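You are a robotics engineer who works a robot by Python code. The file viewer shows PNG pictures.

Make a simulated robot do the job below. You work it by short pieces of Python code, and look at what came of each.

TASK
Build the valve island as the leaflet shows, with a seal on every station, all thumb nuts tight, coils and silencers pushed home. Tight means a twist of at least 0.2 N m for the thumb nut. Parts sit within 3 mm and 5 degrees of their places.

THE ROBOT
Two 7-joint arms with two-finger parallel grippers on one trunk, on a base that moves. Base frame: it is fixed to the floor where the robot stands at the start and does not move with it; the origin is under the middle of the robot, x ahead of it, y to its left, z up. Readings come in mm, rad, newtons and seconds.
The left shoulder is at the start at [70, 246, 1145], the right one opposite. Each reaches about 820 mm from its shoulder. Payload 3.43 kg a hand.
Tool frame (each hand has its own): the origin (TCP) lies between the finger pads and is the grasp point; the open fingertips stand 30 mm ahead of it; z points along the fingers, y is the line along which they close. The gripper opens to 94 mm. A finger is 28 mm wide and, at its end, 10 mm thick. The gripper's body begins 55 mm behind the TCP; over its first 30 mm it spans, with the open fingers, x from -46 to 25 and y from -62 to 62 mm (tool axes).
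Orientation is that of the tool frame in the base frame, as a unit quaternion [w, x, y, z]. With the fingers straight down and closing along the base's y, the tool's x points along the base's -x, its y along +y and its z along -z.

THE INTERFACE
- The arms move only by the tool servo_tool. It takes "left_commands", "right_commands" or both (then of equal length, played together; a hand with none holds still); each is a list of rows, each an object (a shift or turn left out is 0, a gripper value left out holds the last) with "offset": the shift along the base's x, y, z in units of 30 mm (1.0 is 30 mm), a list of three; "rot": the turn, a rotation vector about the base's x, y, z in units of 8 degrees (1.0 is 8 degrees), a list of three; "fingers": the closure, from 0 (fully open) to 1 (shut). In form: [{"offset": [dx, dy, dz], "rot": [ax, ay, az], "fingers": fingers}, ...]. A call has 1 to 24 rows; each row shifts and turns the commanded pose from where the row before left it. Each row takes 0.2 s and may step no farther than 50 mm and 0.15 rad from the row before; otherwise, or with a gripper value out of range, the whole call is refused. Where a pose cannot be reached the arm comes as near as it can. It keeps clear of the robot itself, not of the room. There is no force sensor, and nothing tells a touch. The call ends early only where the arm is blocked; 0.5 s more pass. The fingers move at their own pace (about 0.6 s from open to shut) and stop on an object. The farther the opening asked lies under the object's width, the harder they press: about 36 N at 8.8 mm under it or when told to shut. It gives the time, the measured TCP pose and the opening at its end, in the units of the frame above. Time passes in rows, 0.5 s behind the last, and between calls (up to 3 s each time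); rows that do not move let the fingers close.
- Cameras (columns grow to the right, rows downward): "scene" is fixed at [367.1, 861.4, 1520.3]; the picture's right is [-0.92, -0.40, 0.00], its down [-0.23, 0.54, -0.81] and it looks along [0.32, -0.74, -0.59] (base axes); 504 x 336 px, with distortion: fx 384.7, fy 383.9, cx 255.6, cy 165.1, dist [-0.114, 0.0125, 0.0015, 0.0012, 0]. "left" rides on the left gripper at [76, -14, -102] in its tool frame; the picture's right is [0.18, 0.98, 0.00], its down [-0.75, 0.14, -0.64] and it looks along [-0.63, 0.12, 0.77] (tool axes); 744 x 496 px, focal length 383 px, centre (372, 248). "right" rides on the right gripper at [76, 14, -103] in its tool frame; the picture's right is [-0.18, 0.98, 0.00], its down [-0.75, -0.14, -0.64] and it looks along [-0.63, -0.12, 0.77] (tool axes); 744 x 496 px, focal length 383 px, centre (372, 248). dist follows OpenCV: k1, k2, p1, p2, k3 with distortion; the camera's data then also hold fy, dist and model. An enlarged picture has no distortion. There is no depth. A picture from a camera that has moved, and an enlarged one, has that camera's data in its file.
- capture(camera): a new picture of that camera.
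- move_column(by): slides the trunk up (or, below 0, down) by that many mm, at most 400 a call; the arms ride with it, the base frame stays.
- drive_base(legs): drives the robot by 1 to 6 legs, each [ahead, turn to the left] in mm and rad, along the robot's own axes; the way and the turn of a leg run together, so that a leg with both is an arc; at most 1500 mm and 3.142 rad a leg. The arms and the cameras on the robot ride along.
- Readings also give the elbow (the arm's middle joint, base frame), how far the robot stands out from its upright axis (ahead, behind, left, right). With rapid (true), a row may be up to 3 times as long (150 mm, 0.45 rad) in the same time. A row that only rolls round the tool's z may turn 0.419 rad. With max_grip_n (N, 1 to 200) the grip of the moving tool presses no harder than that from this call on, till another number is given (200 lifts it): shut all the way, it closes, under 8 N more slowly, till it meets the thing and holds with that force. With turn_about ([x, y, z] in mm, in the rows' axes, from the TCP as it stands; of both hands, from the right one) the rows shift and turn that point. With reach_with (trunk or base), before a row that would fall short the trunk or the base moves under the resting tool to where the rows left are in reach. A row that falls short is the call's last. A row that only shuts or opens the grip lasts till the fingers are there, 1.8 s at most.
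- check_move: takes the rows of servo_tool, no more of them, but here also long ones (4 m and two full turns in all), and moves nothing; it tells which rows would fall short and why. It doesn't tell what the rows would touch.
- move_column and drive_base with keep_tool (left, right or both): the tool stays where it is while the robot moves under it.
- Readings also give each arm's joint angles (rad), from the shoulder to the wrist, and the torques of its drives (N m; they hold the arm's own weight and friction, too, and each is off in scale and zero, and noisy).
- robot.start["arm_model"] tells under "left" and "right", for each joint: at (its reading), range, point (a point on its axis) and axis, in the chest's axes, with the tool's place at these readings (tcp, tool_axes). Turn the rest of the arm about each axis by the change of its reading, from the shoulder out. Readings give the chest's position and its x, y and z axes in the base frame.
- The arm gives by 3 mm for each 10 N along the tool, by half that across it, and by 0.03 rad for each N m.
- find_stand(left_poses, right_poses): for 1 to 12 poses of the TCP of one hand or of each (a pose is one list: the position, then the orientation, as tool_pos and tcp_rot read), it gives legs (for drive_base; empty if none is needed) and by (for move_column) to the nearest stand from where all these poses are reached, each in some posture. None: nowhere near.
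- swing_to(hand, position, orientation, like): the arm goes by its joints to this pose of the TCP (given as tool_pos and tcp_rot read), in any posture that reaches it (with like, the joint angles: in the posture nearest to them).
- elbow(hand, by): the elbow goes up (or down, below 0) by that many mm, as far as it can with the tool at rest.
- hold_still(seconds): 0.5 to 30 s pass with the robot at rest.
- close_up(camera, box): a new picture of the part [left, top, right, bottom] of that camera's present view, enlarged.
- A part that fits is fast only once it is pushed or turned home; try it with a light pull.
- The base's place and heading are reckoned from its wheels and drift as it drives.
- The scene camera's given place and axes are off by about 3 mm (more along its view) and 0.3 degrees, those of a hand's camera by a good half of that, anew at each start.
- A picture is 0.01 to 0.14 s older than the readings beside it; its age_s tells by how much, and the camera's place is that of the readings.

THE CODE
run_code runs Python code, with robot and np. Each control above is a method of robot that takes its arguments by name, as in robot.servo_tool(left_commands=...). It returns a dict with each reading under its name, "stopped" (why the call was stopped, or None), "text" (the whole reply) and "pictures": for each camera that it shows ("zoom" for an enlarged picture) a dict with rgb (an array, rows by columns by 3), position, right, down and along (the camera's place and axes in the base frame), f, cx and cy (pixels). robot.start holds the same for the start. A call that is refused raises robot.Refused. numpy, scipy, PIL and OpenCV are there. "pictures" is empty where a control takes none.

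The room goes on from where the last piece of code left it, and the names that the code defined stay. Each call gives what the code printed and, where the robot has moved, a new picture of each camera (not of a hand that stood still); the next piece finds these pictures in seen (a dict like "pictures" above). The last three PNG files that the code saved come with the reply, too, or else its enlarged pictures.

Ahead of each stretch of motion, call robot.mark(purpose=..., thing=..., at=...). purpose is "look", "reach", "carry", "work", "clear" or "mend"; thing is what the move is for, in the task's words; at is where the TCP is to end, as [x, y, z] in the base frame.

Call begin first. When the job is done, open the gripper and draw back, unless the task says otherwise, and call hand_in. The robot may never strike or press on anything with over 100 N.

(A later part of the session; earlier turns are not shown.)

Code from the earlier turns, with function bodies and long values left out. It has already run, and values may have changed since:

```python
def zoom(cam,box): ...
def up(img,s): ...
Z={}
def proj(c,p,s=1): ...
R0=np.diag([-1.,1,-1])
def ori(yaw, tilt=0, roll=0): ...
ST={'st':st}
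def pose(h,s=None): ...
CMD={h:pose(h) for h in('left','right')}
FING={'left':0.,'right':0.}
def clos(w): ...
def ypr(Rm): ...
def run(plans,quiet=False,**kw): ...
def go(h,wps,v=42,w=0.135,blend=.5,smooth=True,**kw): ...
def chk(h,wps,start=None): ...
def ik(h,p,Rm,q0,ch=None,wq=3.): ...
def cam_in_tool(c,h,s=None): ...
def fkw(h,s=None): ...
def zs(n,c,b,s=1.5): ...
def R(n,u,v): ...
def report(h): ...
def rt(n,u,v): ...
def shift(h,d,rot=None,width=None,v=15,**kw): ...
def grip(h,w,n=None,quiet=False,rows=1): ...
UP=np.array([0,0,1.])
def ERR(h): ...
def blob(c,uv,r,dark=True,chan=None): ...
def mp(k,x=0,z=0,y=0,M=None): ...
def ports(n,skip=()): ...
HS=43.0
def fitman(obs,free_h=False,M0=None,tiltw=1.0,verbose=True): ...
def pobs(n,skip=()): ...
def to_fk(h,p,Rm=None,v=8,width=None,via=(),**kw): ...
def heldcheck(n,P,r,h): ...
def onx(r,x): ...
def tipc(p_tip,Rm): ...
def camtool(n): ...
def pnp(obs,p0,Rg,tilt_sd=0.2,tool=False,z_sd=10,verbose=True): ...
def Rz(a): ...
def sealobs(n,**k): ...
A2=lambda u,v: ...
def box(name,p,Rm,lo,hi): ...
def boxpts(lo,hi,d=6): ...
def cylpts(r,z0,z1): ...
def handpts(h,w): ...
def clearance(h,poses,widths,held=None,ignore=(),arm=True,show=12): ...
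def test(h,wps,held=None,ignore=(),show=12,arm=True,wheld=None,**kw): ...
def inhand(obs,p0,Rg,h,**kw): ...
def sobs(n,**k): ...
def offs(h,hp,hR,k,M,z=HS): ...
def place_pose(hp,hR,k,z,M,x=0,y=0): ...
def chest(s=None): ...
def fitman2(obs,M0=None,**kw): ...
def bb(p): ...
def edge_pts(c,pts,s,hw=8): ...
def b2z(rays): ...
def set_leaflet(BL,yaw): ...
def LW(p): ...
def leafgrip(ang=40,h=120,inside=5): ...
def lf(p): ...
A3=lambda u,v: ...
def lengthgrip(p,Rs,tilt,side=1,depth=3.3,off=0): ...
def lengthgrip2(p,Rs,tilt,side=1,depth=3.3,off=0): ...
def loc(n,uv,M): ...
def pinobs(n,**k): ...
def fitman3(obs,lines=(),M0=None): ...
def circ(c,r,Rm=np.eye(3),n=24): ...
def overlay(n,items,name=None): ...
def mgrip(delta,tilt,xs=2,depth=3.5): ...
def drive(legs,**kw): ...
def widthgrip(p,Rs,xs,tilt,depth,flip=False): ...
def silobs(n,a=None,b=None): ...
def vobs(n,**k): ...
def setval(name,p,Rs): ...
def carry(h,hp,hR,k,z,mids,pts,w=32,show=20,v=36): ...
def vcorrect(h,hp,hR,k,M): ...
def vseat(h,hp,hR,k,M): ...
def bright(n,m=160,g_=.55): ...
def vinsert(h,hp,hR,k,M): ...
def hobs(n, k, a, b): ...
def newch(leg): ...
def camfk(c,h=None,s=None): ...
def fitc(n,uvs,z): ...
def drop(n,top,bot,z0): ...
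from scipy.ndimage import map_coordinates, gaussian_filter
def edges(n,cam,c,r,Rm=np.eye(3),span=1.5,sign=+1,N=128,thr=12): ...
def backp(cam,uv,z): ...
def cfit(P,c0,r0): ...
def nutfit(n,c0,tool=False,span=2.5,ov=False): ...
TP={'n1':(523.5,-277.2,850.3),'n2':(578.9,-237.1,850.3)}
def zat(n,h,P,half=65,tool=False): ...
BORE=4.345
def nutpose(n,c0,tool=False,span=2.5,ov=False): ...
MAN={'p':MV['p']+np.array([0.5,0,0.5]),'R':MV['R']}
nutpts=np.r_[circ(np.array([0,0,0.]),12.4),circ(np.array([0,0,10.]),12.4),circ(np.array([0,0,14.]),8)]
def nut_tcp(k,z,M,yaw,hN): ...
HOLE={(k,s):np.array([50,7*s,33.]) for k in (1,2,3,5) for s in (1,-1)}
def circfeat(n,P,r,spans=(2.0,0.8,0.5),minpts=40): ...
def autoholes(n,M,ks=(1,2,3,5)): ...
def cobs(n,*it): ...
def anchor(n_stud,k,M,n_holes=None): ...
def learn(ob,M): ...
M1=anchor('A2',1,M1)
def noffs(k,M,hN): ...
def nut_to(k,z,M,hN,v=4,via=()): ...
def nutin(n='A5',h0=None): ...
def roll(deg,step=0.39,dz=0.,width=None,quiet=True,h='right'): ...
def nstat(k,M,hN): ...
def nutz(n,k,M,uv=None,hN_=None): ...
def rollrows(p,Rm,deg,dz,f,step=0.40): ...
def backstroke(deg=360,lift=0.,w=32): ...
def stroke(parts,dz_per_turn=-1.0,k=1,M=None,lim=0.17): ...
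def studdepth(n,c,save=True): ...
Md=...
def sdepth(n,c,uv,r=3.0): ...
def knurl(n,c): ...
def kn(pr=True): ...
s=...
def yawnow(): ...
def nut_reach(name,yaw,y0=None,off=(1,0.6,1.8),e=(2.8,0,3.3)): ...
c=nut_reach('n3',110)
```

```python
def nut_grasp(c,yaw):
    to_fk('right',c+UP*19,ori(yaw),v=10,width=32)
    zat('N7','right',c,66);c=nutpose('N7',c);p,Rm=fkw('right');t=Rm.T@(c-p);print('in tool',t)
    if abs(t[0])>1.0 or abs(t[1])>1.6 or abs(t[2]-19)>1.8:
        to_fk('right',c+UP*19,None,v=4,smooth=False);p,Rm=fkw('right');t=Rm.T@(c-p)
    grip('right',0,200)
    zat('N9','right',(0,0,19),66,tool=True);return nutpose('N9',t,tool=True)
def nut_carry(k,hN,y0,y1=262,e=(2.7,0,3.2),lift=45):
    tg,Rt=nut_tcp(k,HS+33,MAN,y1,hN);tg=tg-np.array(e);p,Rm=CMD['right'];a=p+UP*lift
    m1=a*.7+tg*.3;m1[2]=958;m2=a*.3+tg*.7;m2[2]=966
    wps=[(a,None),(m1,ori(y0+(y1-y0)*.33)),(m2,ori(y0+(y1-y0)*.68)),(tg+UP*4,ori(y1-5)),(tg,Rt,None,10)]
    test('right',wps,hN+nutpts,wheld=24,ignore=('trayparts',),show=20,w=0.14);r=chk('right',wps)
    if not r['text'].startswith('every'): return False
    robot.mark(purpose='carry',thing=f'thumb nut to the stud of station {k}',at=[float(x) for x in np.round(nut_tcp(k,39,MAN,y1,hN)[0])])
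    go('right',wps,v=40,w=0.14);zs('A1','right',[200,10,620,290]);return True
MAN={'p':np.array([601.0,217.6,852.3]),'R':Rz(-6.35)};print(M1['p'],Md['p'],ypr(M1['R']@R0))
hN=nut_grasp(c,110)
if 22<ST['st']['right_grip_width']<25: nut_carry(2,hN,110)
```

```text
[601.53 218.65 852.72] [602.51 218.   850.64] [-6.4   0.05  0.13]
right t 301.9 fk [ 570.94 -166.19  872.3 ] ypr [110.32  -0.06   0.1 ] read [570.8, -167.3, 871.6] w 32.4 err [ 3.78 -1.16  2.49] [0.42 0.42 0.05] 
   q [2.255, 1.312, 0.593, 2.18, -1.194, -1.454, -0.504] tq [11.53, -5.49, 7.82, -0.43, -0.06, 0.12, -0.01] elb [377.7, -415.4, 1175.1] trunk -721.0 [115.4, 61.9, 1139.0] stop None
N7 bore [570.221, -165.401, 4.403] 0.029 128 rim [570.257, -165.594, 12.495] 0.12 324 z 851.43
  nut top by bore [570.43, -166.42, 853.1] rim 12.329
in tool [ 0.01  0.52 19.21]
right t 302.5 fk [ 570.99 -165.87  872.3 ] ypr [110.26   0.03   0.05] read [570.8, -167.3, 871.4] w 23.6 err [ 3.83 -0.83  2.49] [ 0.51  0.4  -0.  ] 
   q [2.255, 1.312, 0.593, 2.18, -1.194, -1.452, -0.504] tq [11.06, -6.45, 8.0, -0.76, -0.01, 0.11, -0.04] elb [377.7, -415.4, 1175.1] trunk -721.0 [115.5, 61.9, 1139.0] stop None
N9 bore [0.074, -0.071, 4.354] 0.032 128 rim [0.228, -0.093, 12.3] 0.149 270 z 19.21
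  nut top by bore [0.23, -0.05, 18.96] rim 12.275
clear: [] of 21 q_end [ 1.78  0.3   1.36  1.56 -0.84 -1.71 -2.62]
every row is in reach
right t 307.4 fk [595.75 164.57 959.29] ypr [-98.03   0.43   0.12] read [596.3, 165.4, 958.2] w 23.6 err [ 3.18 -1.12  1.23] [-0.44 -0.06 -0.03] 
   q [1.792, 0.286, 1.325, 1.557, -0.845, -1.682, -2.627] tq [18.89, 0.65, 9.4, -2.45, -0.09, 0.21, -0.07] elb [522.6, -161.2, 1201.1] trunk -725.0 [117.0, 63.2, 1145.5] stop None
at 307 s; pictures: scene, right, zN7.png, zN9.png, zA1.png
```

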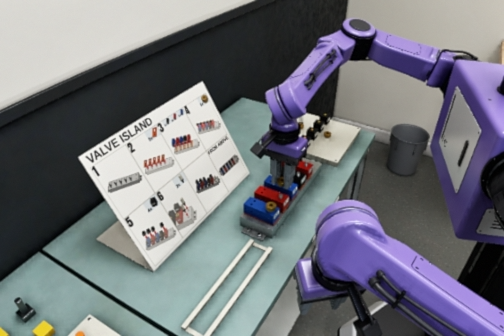

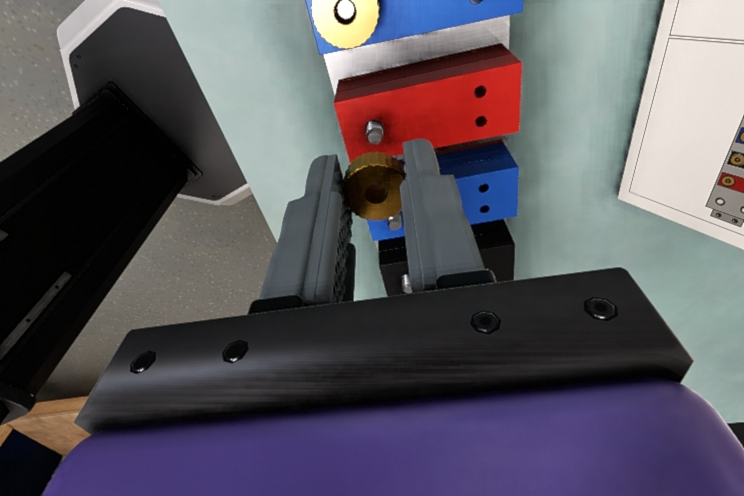

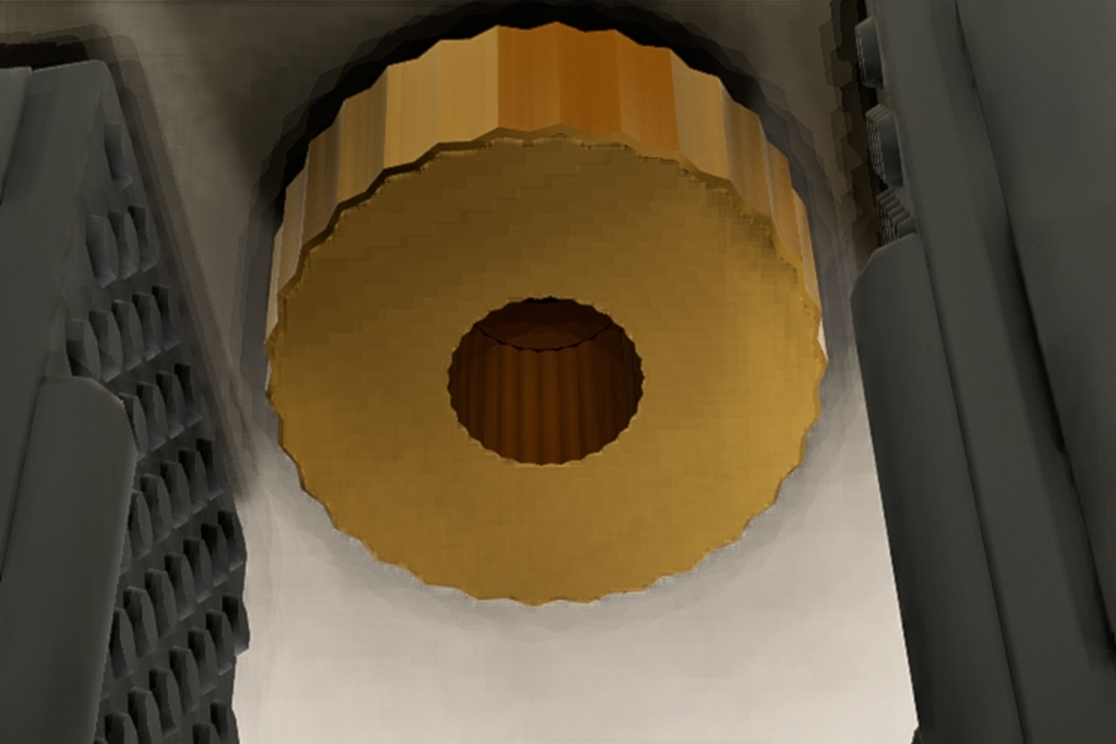

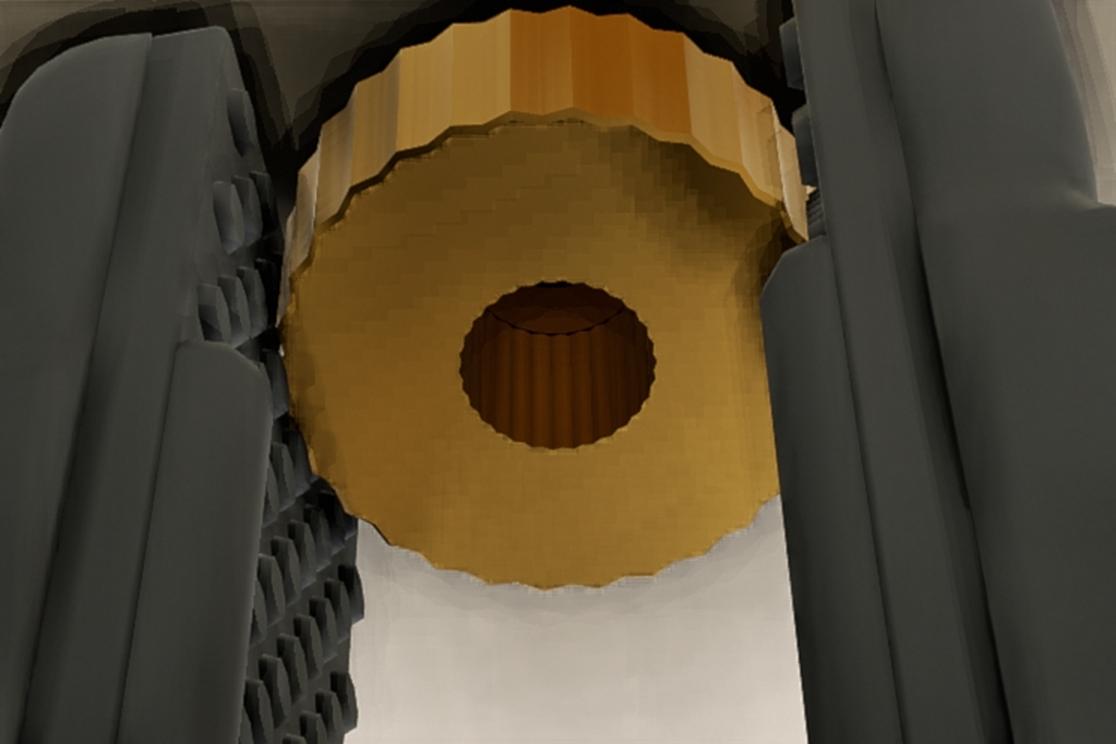

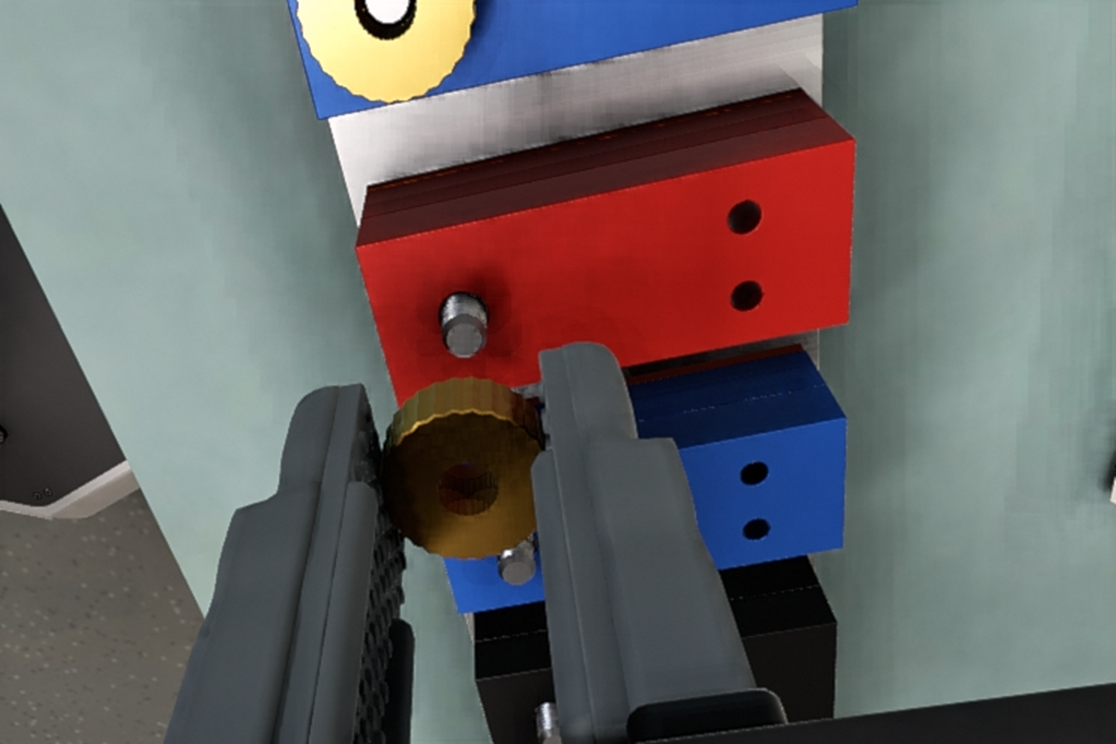

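```python
SAVE={'on':True}
def zs(n,c,b,s=1.5):
    Z[n]=zoom(c,b);Z[n].update(st=ST['st'],s=s,hand=c)
    if SAVE['on']: up(Z[n]['rgb'],s).save(f'z{n}.png')
    return Z[n]
def show(n,s=None): up(Z[n]['rgb'],s or Z[n]['s']).save(f'z{n}.png')
SAVE['on']=False
def autoholes(n,M,ks=(1,2,3,5)):
    ob=[]
    for (k,s),P in HOLE.items():
        if k not in ks: continue
        r=circfeat(n,mp(k,P[0],P[2],P[1],M=M),2.7,spans=(2.4,1.0,0.5))
        if r: ob.append((n,(k,P[0],P[2],P[1]),r[0]));print((k,s),np.round(r[0]*1.5,1).tolist(),round(r[1],2),end='; ')
    print();return ob
def autostuds(n,M,ks):
    ob=[]
    for k in ks:
        r=circfeat(n,mp(k,0,HS,M=M),3.0,spans=(1.0,0.6,0.4),minpts=28)
        if r: ob.append((n,(k,0,HS),r[0]));print('stud',k,np.round(r[0]*1.5,1).tolist(),round(r[1],2),end='; ')
    print();return ob
def nut_align(k,hN,yaw2,man=(),ks=None):
    ks=ks or (k,k+1)
    M=fitman3(autoholes('A1',MAN,ks)+list(man),M0=MAN);oh=autoholes('A1',M,ks)
    M=fitman3(oh+list(man),M0=M)
    zat('A2','right',mp(k,0,HS-3,M=M),66);M=anchor('A2',k,M);learn(oh,M)
    noffs(k,M,hN)
    tg,Rt=nut_tcp(k,HS+2.5,M,yaw2,hN);to_fk('right',tg,Rt,v=10)
    zs('A4','right',[270,40,630,280]);M2=fitman3(autoholes('A4',M,ks),M0=M);noffs(k,M,hN);noffs(k,M2,hN);show('A4');return M2
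M2=nut_align(2,hN,272,sobs('A1',s2=(464.5,341),s3=(517,570)))
```

```text
(2, 1) [744.5, 217.5] 2.76; (2, -1) [746.6, 296.2] 2.73; (3, 1) [754.2, 473.6] 2.68; (3, -1) [756.3, 529.5] 2.67; 
fit [ 1.27  0.93  0.4   0.05 -0.04 -0.04] res [-0.2, 0.8, -0.3, 0.4, 0.3, -0.5, 0.5, -0.9, 0.1, -2.0, -0.4, 7.1] sd [0.17 0.21 0.49 0.17 0.19 0.08]
(2, 1) [744.5, 217.5] 2.76; (2, -1) [746.6, 296.2] 2.72; (3, 1) [754.2, 473.6] 2.68; (3, -1) [756.3, 529.5] 2.67; 
fit [ 0.02  0.03  0.04  0.03 -0.03 -0.  ] res [-0.1, 0.9, -0.2, 0.4, 0.3, -0.5, 0.4, -1.0, 0.1, -2.0, -0.5, 6.9] sd [0.17 0.21 0.49 0.17 0.19 0.08]
stud shift [-0.07 -0.07  0.  ] r 3.03
2 [50.35, 7.02, 33.0] 2 [50.28, -7.03, 33.0] 3 [50.62, 7.21, 33.0] 3 [50.69, -6.82, 33.0] 
nut bottom at [-0.34, -2.21, 73.67] tilt [0.05, -0.52] errz 1.23
right t 308.7 fk [596.92 166.82 931.29] ypr [-88.     0.16  -0.23] read [596.4, 166.2, 931.2] w 23.6 err [ 3.69 -0.8   1.4 ] [-0.6   0.09 -0.03] 
   q [1.698, 0.284, 1.351, 1.541, -0.932, -1.672, -2.801] tq [18.38, -0.52, 9.03, -1.61, -0.1, 0.23, -0.01] elb [525.5, -157.5, 1177.1] trunk -725.0 [117.1, 62.0, 1147.0] stop None
(2, 1) [693.6, 313.7] 2.73; (2, -1) [676.6, 407.2] 2.71; (3, 1) [643.1, 614.1] 2.58; 
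fit [-0.59 -0.01 -1.06 -0.01  0.    0.12] res [-0.0, 0.2, 0.4, -0.2, -0.4, 0.1] sd [0.27 0.39 0.72 0.19 0.2  0.14]
nut bottom at [0.33, 0.24, 45.67] tilt [-0.26, -0.28] errz 1.4
nut bottom at [0.81, 0.3, 46.72] tilt [-0.26, -0.27] errz 1.4
at 309 s; pictures: scene, right, zA4.png
```

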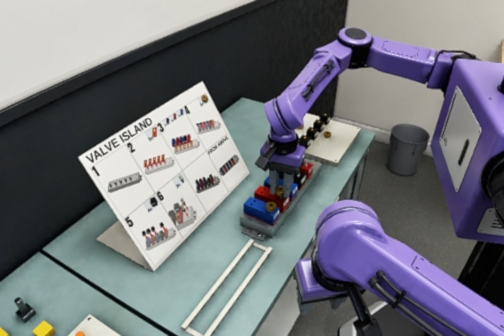

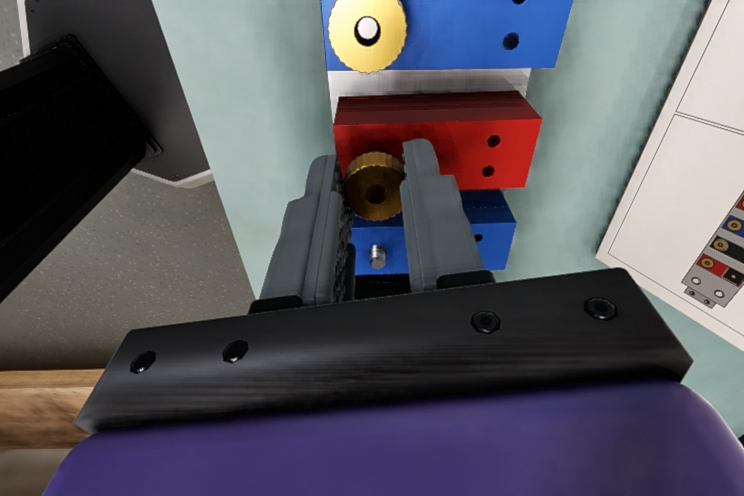

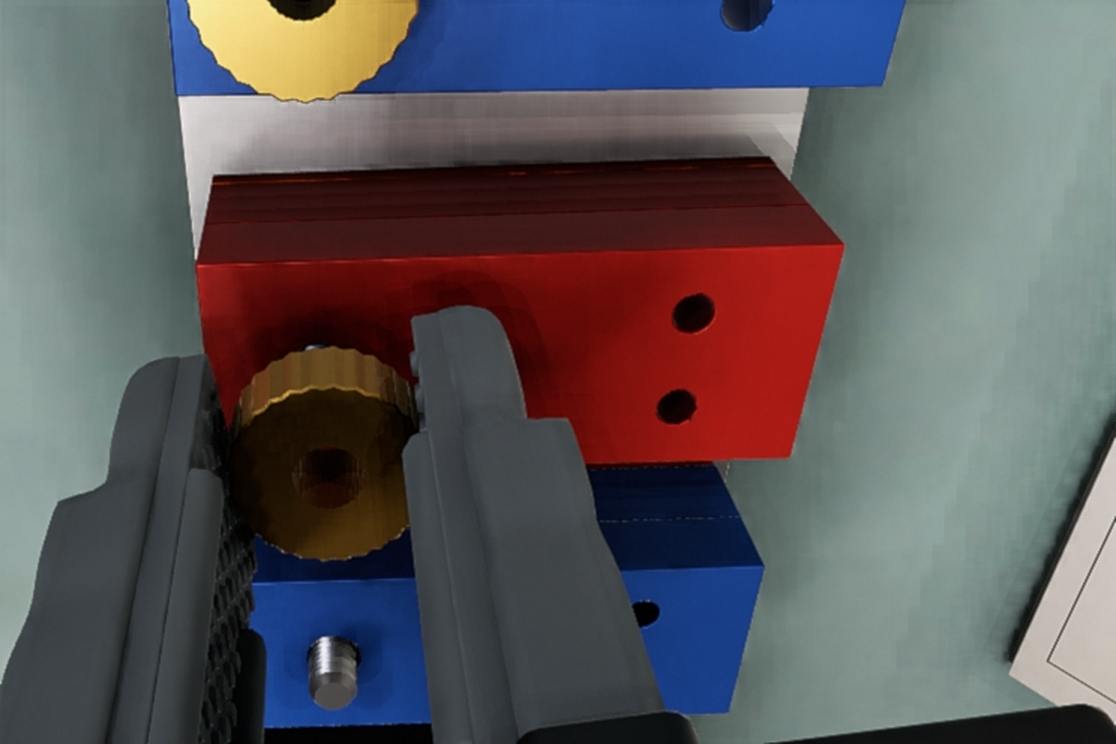

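```python
def nut_set(k,M,hN):
    z0=ERR('right')[2];a=nut_to(k,41.0,M,hN,v=3,via=(HS+1.0,))
    if a[2]>42.6: print('stays on top?');return False
    a=nut_to(k,37.0,M,hN,v=3);print('lag',ERR('right')[2]-z0);return 38<a[2]<41.3
def rollok(deg):
    r,pa=rollrows(*CMD['right'],deg,0,FING['right']);t=robot.check_move(right_commands=r)['text']
    if not t.startswith('every'): print(deg,t[:400])
    return t.startswith('every')
def sd():
    zat('A5','right',(0,0,19),66,tool=True);cam=camtool('A5');c=np.array([0,0,18.])
    for sp in (2.5,1.2,0.8,0.5):
        e=edges('A5',cam,c,4.3,span=sp,thr=3);x,m,kk=cfit(backp(cam,e,c[2]),c,4.3);c[:2]=x[:2]
    o=cam['position'];c=o+(c-o)*BORE/x[2];g=gaussian_filter(Z['A5']['rgb'].astype(float).sum(2),0.8);ph=np.arctan2(c[1]-o[1],c[0]-o[0])
    an=ph+np.linspace(-0.6,0.6,25);ds=np.arange(4,9.6,0.05);sc=[]
    for d in ds:
        P=lambda r:proj(cam,np.c_[c[0]+r*np.cos(an),c[1]+r*np.sin(an),np.full(25,c[2]+d)])
        a,b=P(2.9),P(3.15);sc.append((map_coordinates(g,[a[:,1]-.5,a[:,0]-.5],order=1)-map_coordinates(g,[b[:,1]-.5,b[:,0]-.5],order=1)).mean())
    i=int(np.argmax(sc));print('  nut top in tool',np.round(c,1).tolist(),'stud depth',round(ds[i],2),'score',round(sc[i],1));return c,ds[i]
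if nut_set(2,M2,hN) and rollok(375):
    robot.mark(purpose='work',thing='screw the thumb nut down on station 2',at=[596,166,917])
    roll(375,step=0.41,dz=-0.5);nstat(2,M2,hN);report('right');sd()
show('A5',1)
```

```text
right t 309.5 fk [595.55 165.84 925.59] ypr [-88.03   0.22  -0.17] read [595.5, 165.5, 925.3] w 23.6 err [ 3.21 -1.52  1.42] [-0.65  0.02 -0.06] 
   q [1.691, 0.286, 1.344, 1.548, -0.946, -1.66, -2.8] tq [18.08, -0.72, 9.14, -1.97, 0.1, 0.14, -0.07] elb [526.3, -159.4, 1176.3] trunk -725.0 [117.2, 61.9, 1147.0] stop None
nut bottom at [-0.42, -0.86, 41.03] tilt [-0.19, -0.32] errz 1.42
right t 310.1 fk [596.08 166.2  923.8 ] ypr [-87.99   0.22  -0.1 ] read [596.0, 165.3, 924.5] w 23.6 err [ 3.28 -1.9   3.65] [-0.65 -0.04 -0.02] 
   q [1.688, 0.284, 1.342, 1.545, -0.951, -1.656, -2.803] tq [16.36, -1.21, 7.72, -1.58, 0.09, 0.43, -0.08] elb [524.2, -158.8, 1174.7] trunk -725.0 [117.0, 61.6, 1147.1] stop None
nut bottom at [0.1, -0.44, 39.23] tilt [-0.13, -0.31] errz 3.65
lag 2.254476331364117
t 313.8 q7 2.899 tq7 0.02 yawerr -0.37 nut [-0.17, -0.94, 38.09] err [2.88, -2.37, 3.01] w 23.5 chz 1145.6
right t 313.8 fk [595.68 165.73 922.66] ypr [-103.34    0.24   -0.02] read [594.6, 164.8, 921.9] w 23.5 err [ 2.88 -2.37  3.01] [-0.66 -0.06 -0.37] 
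   q [2.379, -0.295, 0.454, 1.548, 0.086, -0.937, 2.899] tq [16.47, 4.67, 1.39, -6.95, 0.08, 0.21, 0.02] elb [419.0, -27.7, 1324.0] trunk -725.0 [116.1, 62.3, 1145.6] stop None
  nut top in tool [0.1, -0.1, 19.2] stud depth 9.05 score 4.0
at 314 s; pictures: scene, right, zA5.png
```

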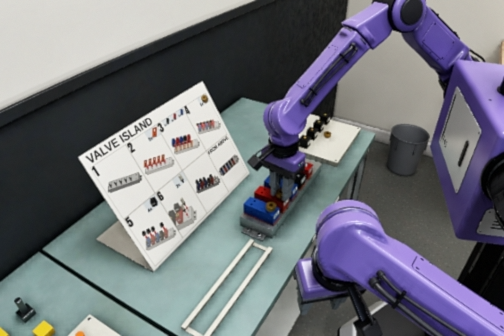

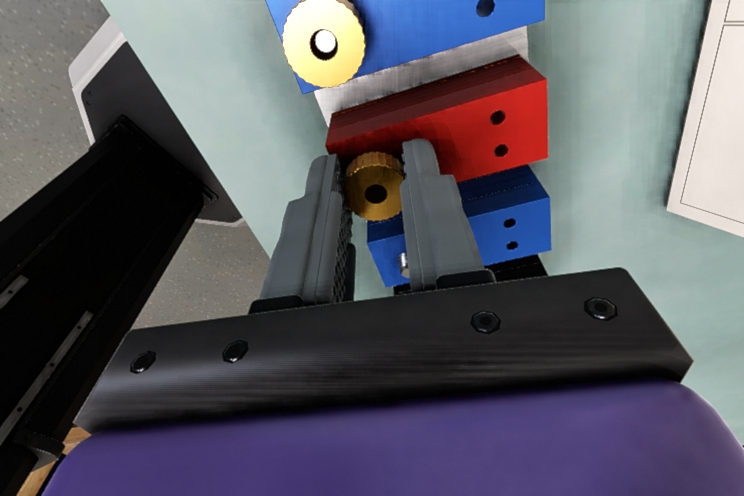

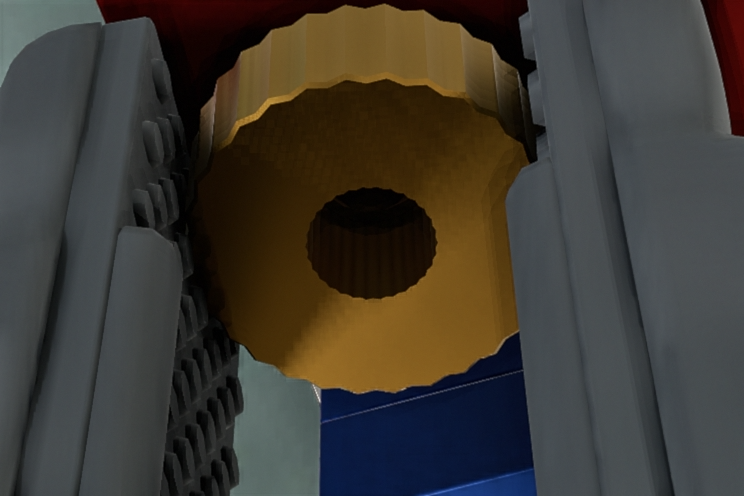

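```python
def backstroke(deg=375,lift=0.,w=32):
    p,Rm=CMD['right'];rows=[{'offset':[0,0,0],'fingers':clos(w)}];path=[(p,Rm)]
    r,pa=rollrows(p,Rm,-deg,lift,clos(w),step=0.41);return run({'right':(rows+r,path+pa)},quiet=True)
def regrip_turn(deg,back=375,lift=0.,k=2):
    backstroke(back,lift);c,d=sd();p,Rm=CMD['right'];print('  q7',ST['st']['right_joint angles'][6])
    corr=Rm@np.array([c[0]-0.3,c[1]+0.08,0])*0.6
    if np.linalg.norm(corr)<0.35: corr*=0
    dz=float(np.clip(18.3-c[2],-1.2,1.2))*0.6
    grip('right',0,200,quiet=True)
    r,pa=rollrows(p,Rm,deg,-1.25*deg/360+dz,1.0,step=0.41);n=len(r)
    for i in range(n):
        r[i]['offset'][0]=float(corr[0]/n/30);r[i]['offset'][1]=float(corr[1]/n/30);pa[i]=(pa[i][0]+corr*(i+1)/n,pa[i][1])
    run({'right':(r,pa)},quiet=True);nstat(k,M2,hN);return sd()
c,d=regrip_turn(375,lift=0.5)
c,d=regrip_turn(375)
left=(d-5.4)/1.25*360;print('left',left)
if 200<left<380: c,d=regrip_turn(min(left+5,335))
show('A5',1)
```

```text
nut top in tool [-1.2, 0.4, 19.1] stud depth 9.05 score 3.8
  q7 -2.705
t 322.2 q7 2.901 tq7 0.01 yawerr -0.58 nut [0.79, -0.52, 35.44] err [3.57, -1.58, 1.63] w 23.3 chz 1144.2
  nut top in tool [-0.4, -0.1, 18.5] stud depth 7.7 score 13.7
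  nut top in tool [0.6, -0.3, 17.8] stud depth 7.85 score 17.4
  q7 -2.697
t 330.7 q7 2.908 tq7 0.01 yawerr -0.24 nut [0.12, -1.59, 34.81] err [2.82, -2.37, 2.04] w 23.4 chz 1145.8
  nut top in tool [1.0, -0.1, 17.7] stud depth 6.5 score 17.0
left 316.79999999999734
  nut top in tool [1.4, 0.1, 17.1] stud depth 6.55 score 18.3
  q7 -2.704
t 338.8 q7 2.262 tq7 0.11 yawerr -0.04 nut [0.36, -0.82, 33.38] err [3.04, -2.26, 1.01] w 23.5 chz 1149.6
  nut top in tool [1.0, -0.1, 17.9] stud depth 5.5 score 57.8
at 339 s; pictures: scene, right, zA5.png
```

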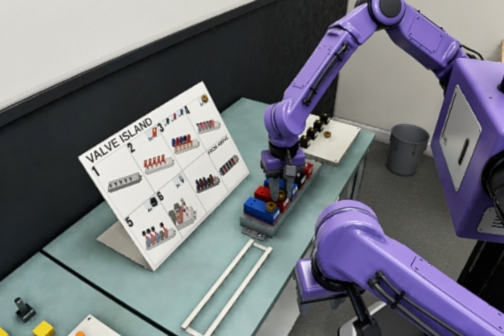

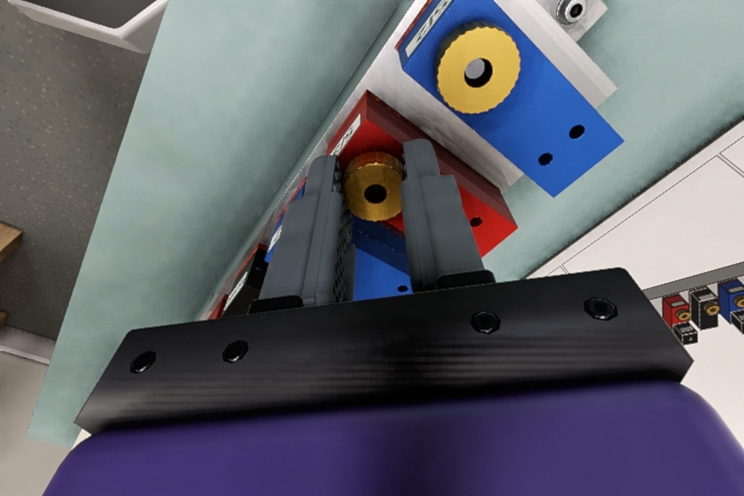

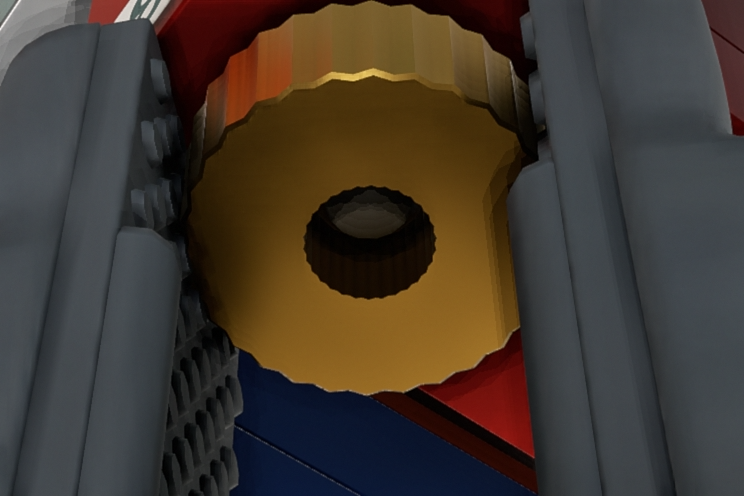

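```python
def tighten(maxdeg=50):
    tot=0;good=0;best=0;tq=ST['st']['right_joint torques'][6];kn()
    while tot<maxdeg and ST['st']['right_joint angles'][6]<2.92:
        d=2.0 if tq>0.27 else 4.0
        roll(d,step=np.radians(d/3)+1e-6);tot+=d;a,tq=kn();best=max(best,tq);good+=tq>=0.31
        if good>=3 or (good>=1 and tq<0.27): break
    print('turned',tot,'best',best);return best
tighten();sd();show('A5',0.6)
```

```text
t 338.8 q7 2.262 tq7 0.11 w 23.5 | nut xy [1.4, 0.02] top [1.0, -0.1, 17.9] knurl -1.0 nut angle mod 12: 0.8
t 339.6 q7 2.307 tq7 0.12 w 23.5 | nut xy [1.37, 0.03] top [1.0, -0.0, 17.9] knurl -1.2 nut angle mod 12: 4.19
t 340.6 q7 2.361 tq7 0.08 w 23.5 | nut xy [0.64, 0.03] top [0.2, -0.0, 18.0] knurl -4.63 nut angle mod 12: 4.94
t 341.5 q7 2.426 tq7 0.13 w 23.4 | nut xy [0.75, 0.02] top [0.3, -0.1, 18.0] knurl 5.19 nut angle mod 12: 6.69
t 342.4 q7 2.473 tq7 0.13 w 23.4 | nut xy [0.8, 0.02] top [0.4, -0.0, 17.9] knurl 4.87 nut angle mod 12: 10.07
t 343.2 q7 2.525 tq7 0.16 w 23.4 | nut xy [0.81, 0.02] top [0.4, -0.0, 17.8] knurl 4.53 nut angle mod 12: 1.97
t 344.2 q7 2.574 tq7 0.16 w 23.4 | nut xy [0.92, 0.02] top [0.6, -0.0, 17.7] knurl 4.08 nut angle mod 12: 5.57
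t 345.4 q7 2.623 tq7 0.18 w 23.4 | nut xy [0.96, 0.01] top [0.6, -0.0, 17.7] knurl 3.7 nut angle mod 12: 9.16
t 346.3 q7 2.669 tq7 0.19 w 23.4 | nut xy [0.98, 0.0] top [0.7, -0.0, 17.7] knurl 3.59 nut angle mod 12: 0.87
t 347.5 q7 2.723 tq7 0.09 w 23.4 | nut xy [1.03, 0.0] top [0.7, -0.0, 17.7] knurl 3.28 nut angle mod 12: 4.98
t 348.6 q7 2.789 tq7 0.22 w 23.4 | nut xy [1.03, 0.01] top [0.8, -0.0, 17.6] knurl 3.18 nut angle mod 12: 8.47
t 349.5 q7 2.838 tq7 0.23 w 23.4 | nut xy [1.02, 0.01] top [0.8, -0.0, 17.6] knurl 3.11 nut angle mod 12: 0.29
t 351.0 q7 2.89 tq7 0.15 w 23.4 | nut xy [0.97, -0.01] top [0.6, -0.1, 17.8] knurl 2.74 nut angle mod 12: 4.1
t 351.9 q7 2.934 tq7 0.26 w 23.4 | nut xy [0.96, -0.02] top [0.6, -0.1, 17.8] knurl 2.47 nut angle mod 12: 7.48
turned 52.0 best 0.26
  nut top in tool [0.6, -0.1, 17.9] stud depth 5.4 score 22.7
at 352 s; pictures: scene, right, zA5.png
```

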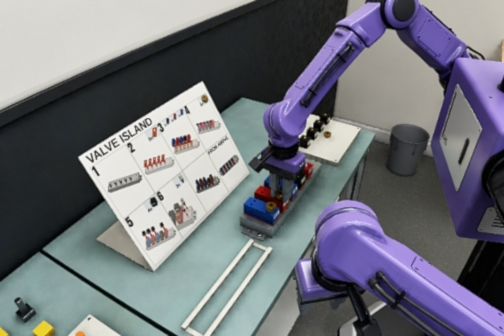

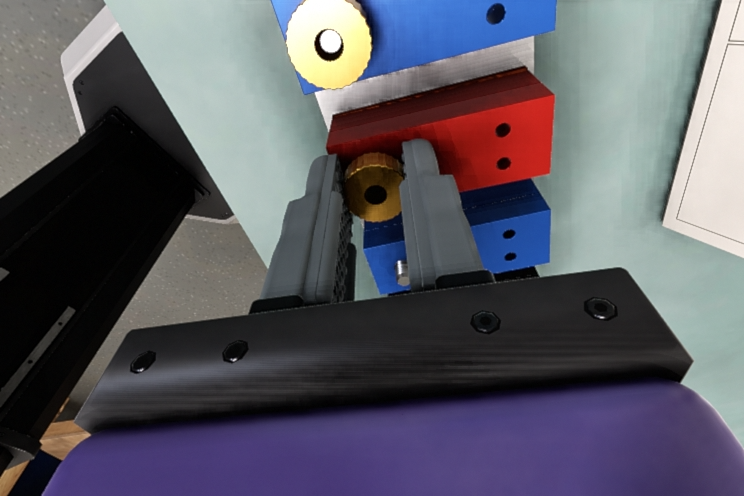

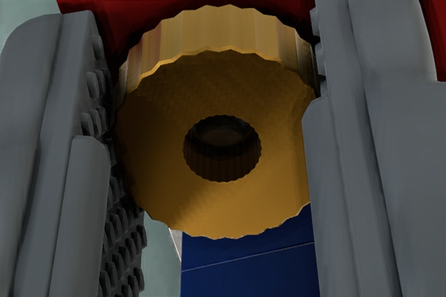

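```python
backstroke(70,0);grip('right',0,200,quiet=True);kn()
roll(30,step=np.radians(3.0)+1e-6);kn()
def tighten(maxdeg=40,need=0.34):
    tot=0;best=ST['st']['right_joint torques'][6]
    while best<need and tot<maxdeg and ST['st']['right_joint angles'][6]<2.92:
        roll(5,step=np.radians(5/2)+1e-6);tot+=5;a,tq=kn();best=max(best,tq)
    print('turned',tot,'best',best);return best
tighten(38);sd();show('A5',0.6)
```

```text
t 355.2 q7 2.014 tq7 0.02 w 23.4 | nut xy [1.88, 0.21] top [0.4, -0.0, 19.6] knurl -0.23 nut angle mod 12: 7.61
t 357.5 q7 2.407 tq7 0.32 w 23.3 | nut xy [0.89, 0.19] top [-0.4, -0.0, 19.3] knurl 0.71 nut angle mod 12: 1.95
t 358.5 q7 2.492 tq7 0.31 w 23.3 | nut xy [0.91, 0.19] top [-0.4, -0.0, 19.4] knurl 0.14 nut angle mod 12: 6.45
t 359.2 q7 2.55 tq7 0.35 w 23.4 | nut xy [1.02, 0.15] top [-0.2, -0.1, 19.2] knurl -0.63 nut angle mod 12: 10.53
turned 10 best 0.35
  nut top in tool [-0.2, -0.1, 19.2] stud depth 5.35 score 41.5
at 359 s; pictures: scene, right, zA5.png
```

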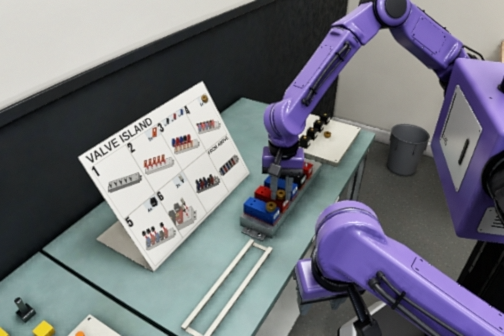

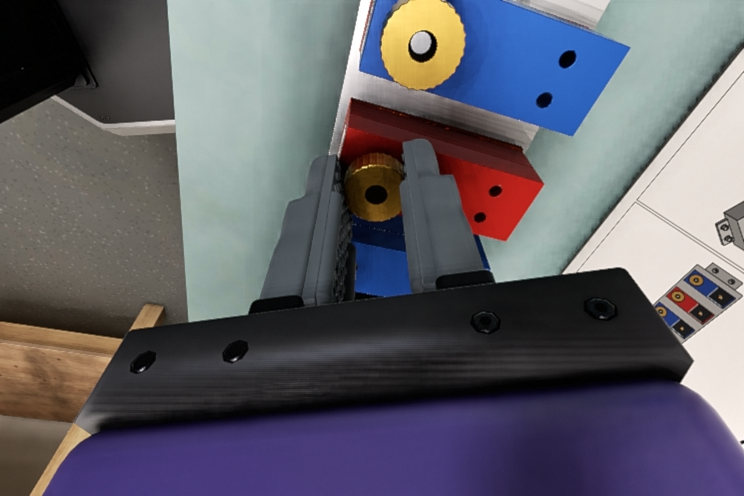

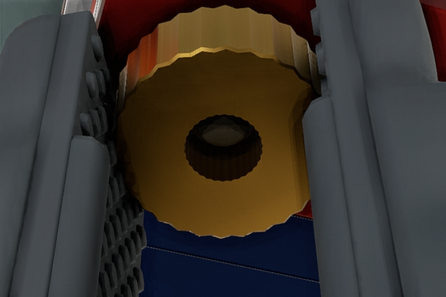

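```python
box('nut2',mp(2,0,33,M=M2),M2['R'],(-12.5,-12.5,0),(12.5,12.5,15.5))
c=nut_reach('n5',100,e=(3,-0.8,2));show('N5',1)
```

```text
clear: [] of 25 q_end [ 1.97  0.99  0.87  1.64 -0.96 -1.43 -0.59]
every row is in reach
right t 365.8 fk [ 703.03 -163.92  896.03] ypr [99.92  0.17  0.  ] read [703.4, -164.3, 896.3] w 38.0 err [ 3.33 -5.12  1.93] [ 0.16  0.03 -0.08] 
   q [1.967, 0.997, 0.869, 1.635, -0.96, -1.421, -0.604] tq [15.96, -4.16, 8.36, -2.46, -0.1, 0.2, -0.05] elb [450.2, -352.6, 1202.2] trunk -730.0 [116.4, 62.3, 1150.7] stop None
N5 bore [700.705, -162.004, 4.324] 0.032 128 rim [700.764, -161.997, 12.201] 0.114 352 z 852.1
  nut top by bore [700.69, -161.63, 851.39] rim 12.259
at 366 s; pictures: scene, right, zN5.png
```

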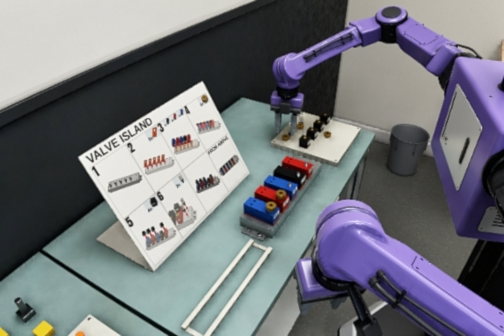

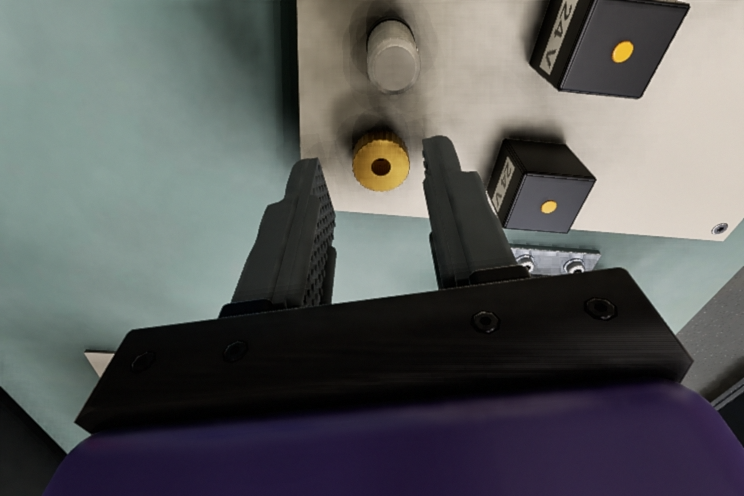

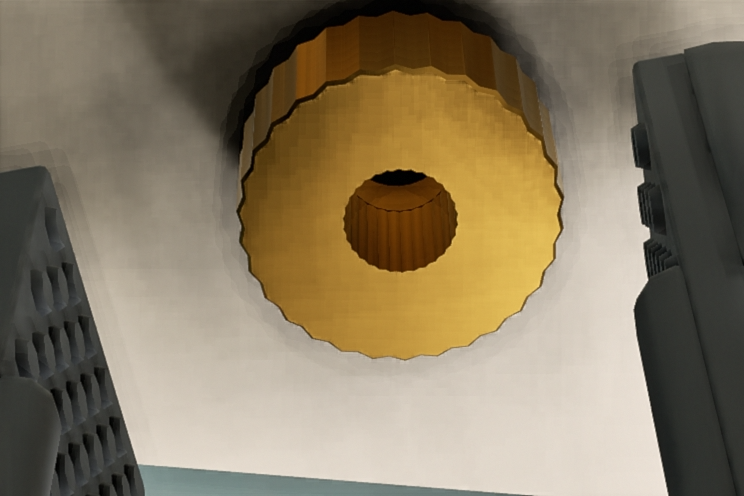

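```python
zs('T5','right',[330,0,744,276])
hN=nut_grasp(c,100)
if 22<ST['st']['right_grip_width']<25: nut_carry(3,hN,100,y1=264,e=(3,-1.5,1.8));show('A1')
```

```text
right t 367.3 fk [ 700.09 -159.14  870.5 ] ypr [99.91  0.17  0.01] read [698.8, -160.5, 871.0] w 32.2 err [ 2.73 -2.64  2.04] [ 0.33  0.07 -0.16] 
   q [1.887, 0.986, 0.894, 1.627, -1.018, -1.365, -0.602] tq [16.75, -2.72, 8.56, -1.97, -0.06, 0.11, -0.03] elb [456.2, -348.4, 1191.7] trunk -730.0 [115.0, 63.8, 1152.4] stop None
N7 bore [700.438, -160.477, 4.374] 0.035 105 rim [700.503, -160.577, 12.352] 0.128 334 z 851.39
  nut top by bore [700.44, -160.98, 852.2] rim 12.271
in tool [ 1.92 -0.03 18.29]
right t 368.1 fk [ 700.3  -161.58  871.06] ypr [99.97  0.12 -0.01] read [699.0, -162.4, 871.1] w 32.2 err [ 2.59 -3.24  1.89] [ 0.28  0.04 -0.11] 
   q [1.89, 0.991, 0.892, 1.627, -1.018, -1.367, -0.607] tq [16.72, -2.79, 8.51, -2.42, 0.03, 0.05, -0.07] elb [452.7, -357.4, 1189.8] trunk -730.0 [115.1, 63.9, 1152.4] stop None
right t 368.6 fk [ 700.59 -162.03  871.18] ypr [99.96  0.14  0.03] read [699.2, -162.6, 871.4] w 23.7 err [ 2.87 -3.69  2.02] [ 0.29  0.09 -0.12] 
   q [1.89, 0.991, 0.892, 1.625, -1.016, -1.368, -0.609] tq [16.41, -3.4, 8.41, -1.94, -0.03, 0.17, -0.01] elb [452.7, -357.4, 1189.8] trunk -730.0 [114.9, 63.8, 1152.4] stop None
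N9 bore [-0.79, -0.025, 4.337] 0.03 110 rim [-0.687, -0.161, 12.187] 0.136 274 z 18.85
  nut top by bore [-0.94, -0.05, 19.09] rim 12.211
clear: [] of 23 q_end [ 1.71  0.49  1.41  1.74 -0.92 -1.76 -2.61]
every row is in reach
right t 373.7 fk [588.56 113.07 961.14] ypr [-96.2    0.28   0.02] read [587.8, 112.8, 960.7] w 23.7 err [ 1.92 -3.59  1.55] [-0.28  0.01 -0.2 ] 
   q [1.721, 0.483, 1.417, 1.745, -0.904, -1.773, -2.599] tq [18.17, -0.85, 9.2, -1.56, -0.04, 0.08, -0.07] elb [523.4, -212.2, 1179.3] trunk -725.0 [116.3, 61.6, 1146.6] stop None
at 374 s; pictures: scene, right, zA1.png
```

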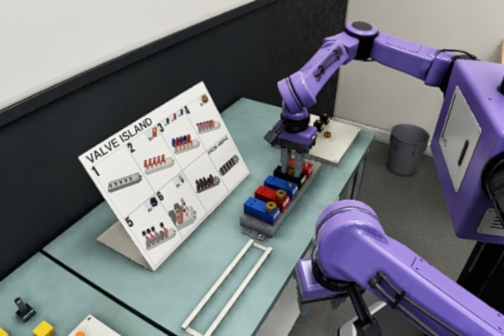

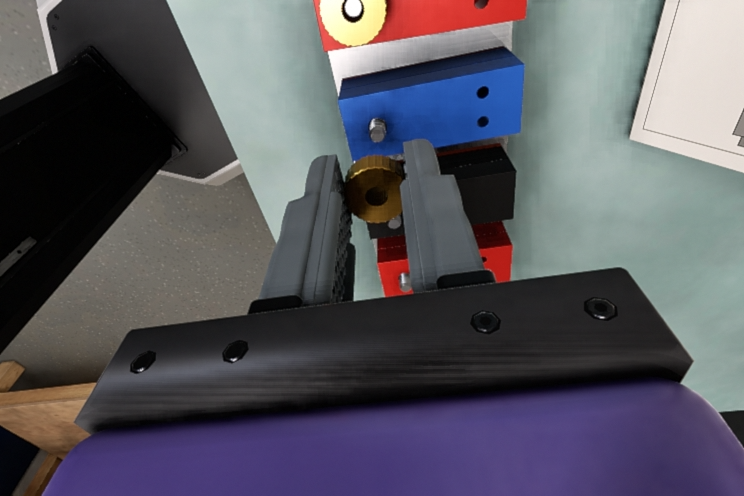

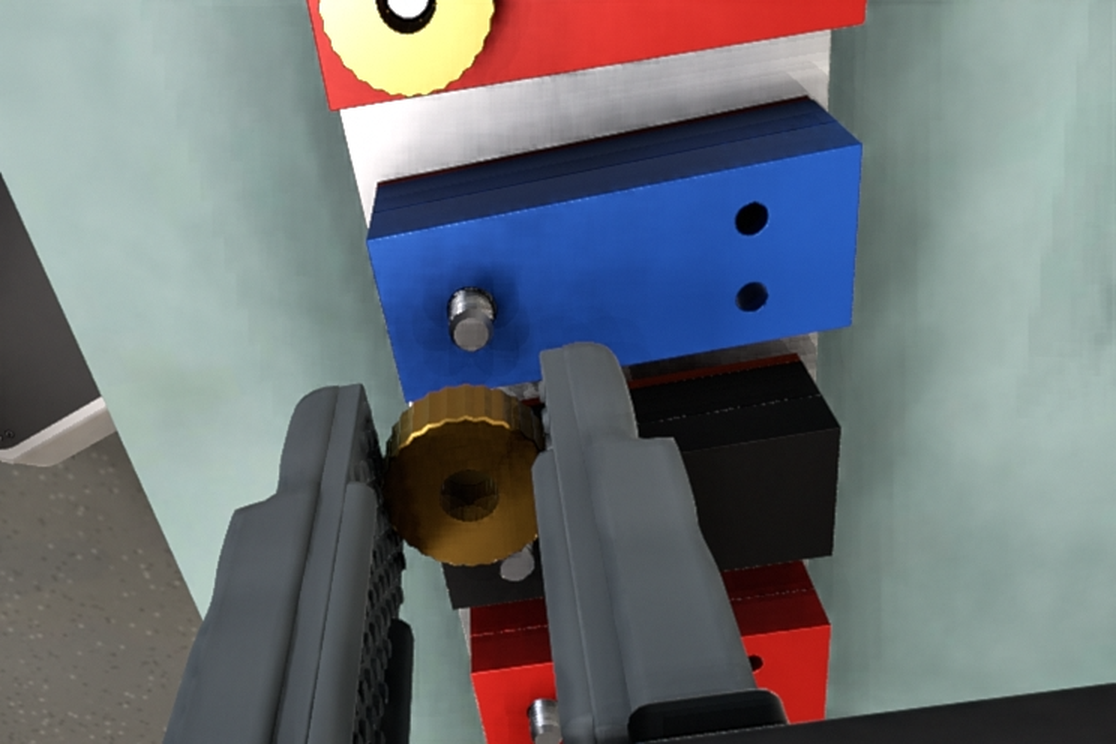

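```python
def nut_align(k,hN,yaw2,man=(),ks=None,studs=()):
    ks=ks or (k,k+1)
    M=fitman3(autoholes('A1',MAN,ks)+list(man),M0=MAN);oh=autoholes('A1',M,ks)
    M=fitman3(oh+list(man),M0=M)
    zat('A2','right',mp(k,0,HS-3,M=M),66);M=anchor('A2',k,M);learn(oh,M)
    noffs(k,M,hN)
    tg,Rt=nut_tcp(k,HS+2.5,M,yaw2,hN);to_fk('right',tg,Rt,v=10)
    zs('A4','right',[230,20,650,300]);M2=fitman3(autoholes('A4',M,ks)+autostuds('A4',M,studs),M0=M);noffs(k,M,hN);noffs(k,M2,hN);show('A4');return M2
M2=nut_align(3,hN,279,sobs('A1',s3=(471.5,335),s4=(517,566))+cobs('A1',(3,-15.4,16.2,(367,240)),(3,68.6,16.2,(862,145)),(3,68.6,-15.8,(851,325))),studs=(4,))
```

```text
(3, 1) [751.6, 219.1] 2.74; (3, -1) [751.9, 297.2] 2.73; 
fit [ 0.18  0.91 -0.02  0.31 -0.19  0.38] res [-0.2, 0.4, 0.3, -0.9, 0.4, -0.1, -1.6, 2.7, 2.3, -0.0, -0.0, -2.7, -0.8, 0.9] sd [0.17 0.25 0.67 0.33 0.27 0.11]
(3, 1) [751.6, 219.1] 2.75; (3, -1) [751.9, 297.2] 2.73; 
fit [-0.    0.05  0.15  0.16 -0.2   0.06] res [-0.3, 0.4, 0.3, -1.1, 0.3, -0.0, -1.4, 1.3, 2.5, 0.1, 0.1, -2.5, -0.7, 0.6] sd [0.15 0.21 0.54 0.22 0.24 0.1 ]
stud shift [-0.03  0.08  0.  ] r 3.0
3 [50.69, 7.16, 33.0] 3 [50.7, -7.0, 33.0] 
nut bottom at [-1.26, -2.71, 76.6] tilt [-0.31, -0.8] errz 1.55
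right t 375.2 fk [590.14 116.45 930.26] ypr [-80.75   0.1   -0.01] read [590.8, 116.1, 930.3] w 23.7 err [ 2.1  -2.77  1.73] [-0.37 -0.07  0.04] 
   q [1.614, 0.475, 1.449, 1.728, -1.002, -1.766, -2.868] tq [17.53, -1.01, 9.28, -1.14, -0.07, 0.22, 0.0] elb [522.4, -209.2, 1154.6] trunk -725.0 [116.0, 62.1, 1147.0] stop None
(3, 1) [706.2, 370.8] 2.75; (3, -1) [682.1, 446.6] 2.72; 
stud 4 [367.8, 656.6] 3.18; 
fit [ 0.91 -1.31 -1.55  0.03 -0.06 -0.07] res [-0.2, 0.7, 0.3, -1.5, -0.1, 0.3] sd [0.3  0.24 0.57 0.19 0.19 0.14]
nut bottom at [0.03, 0.65, 45.67] tilt [-0.31, -0.62] errz 1.73
nut bottom at [-0.83, 1.9, 47.28] tilt [-0.37, -0.65] errz 1.73
at 375 s; pictures: scene, right, zA4.png
```

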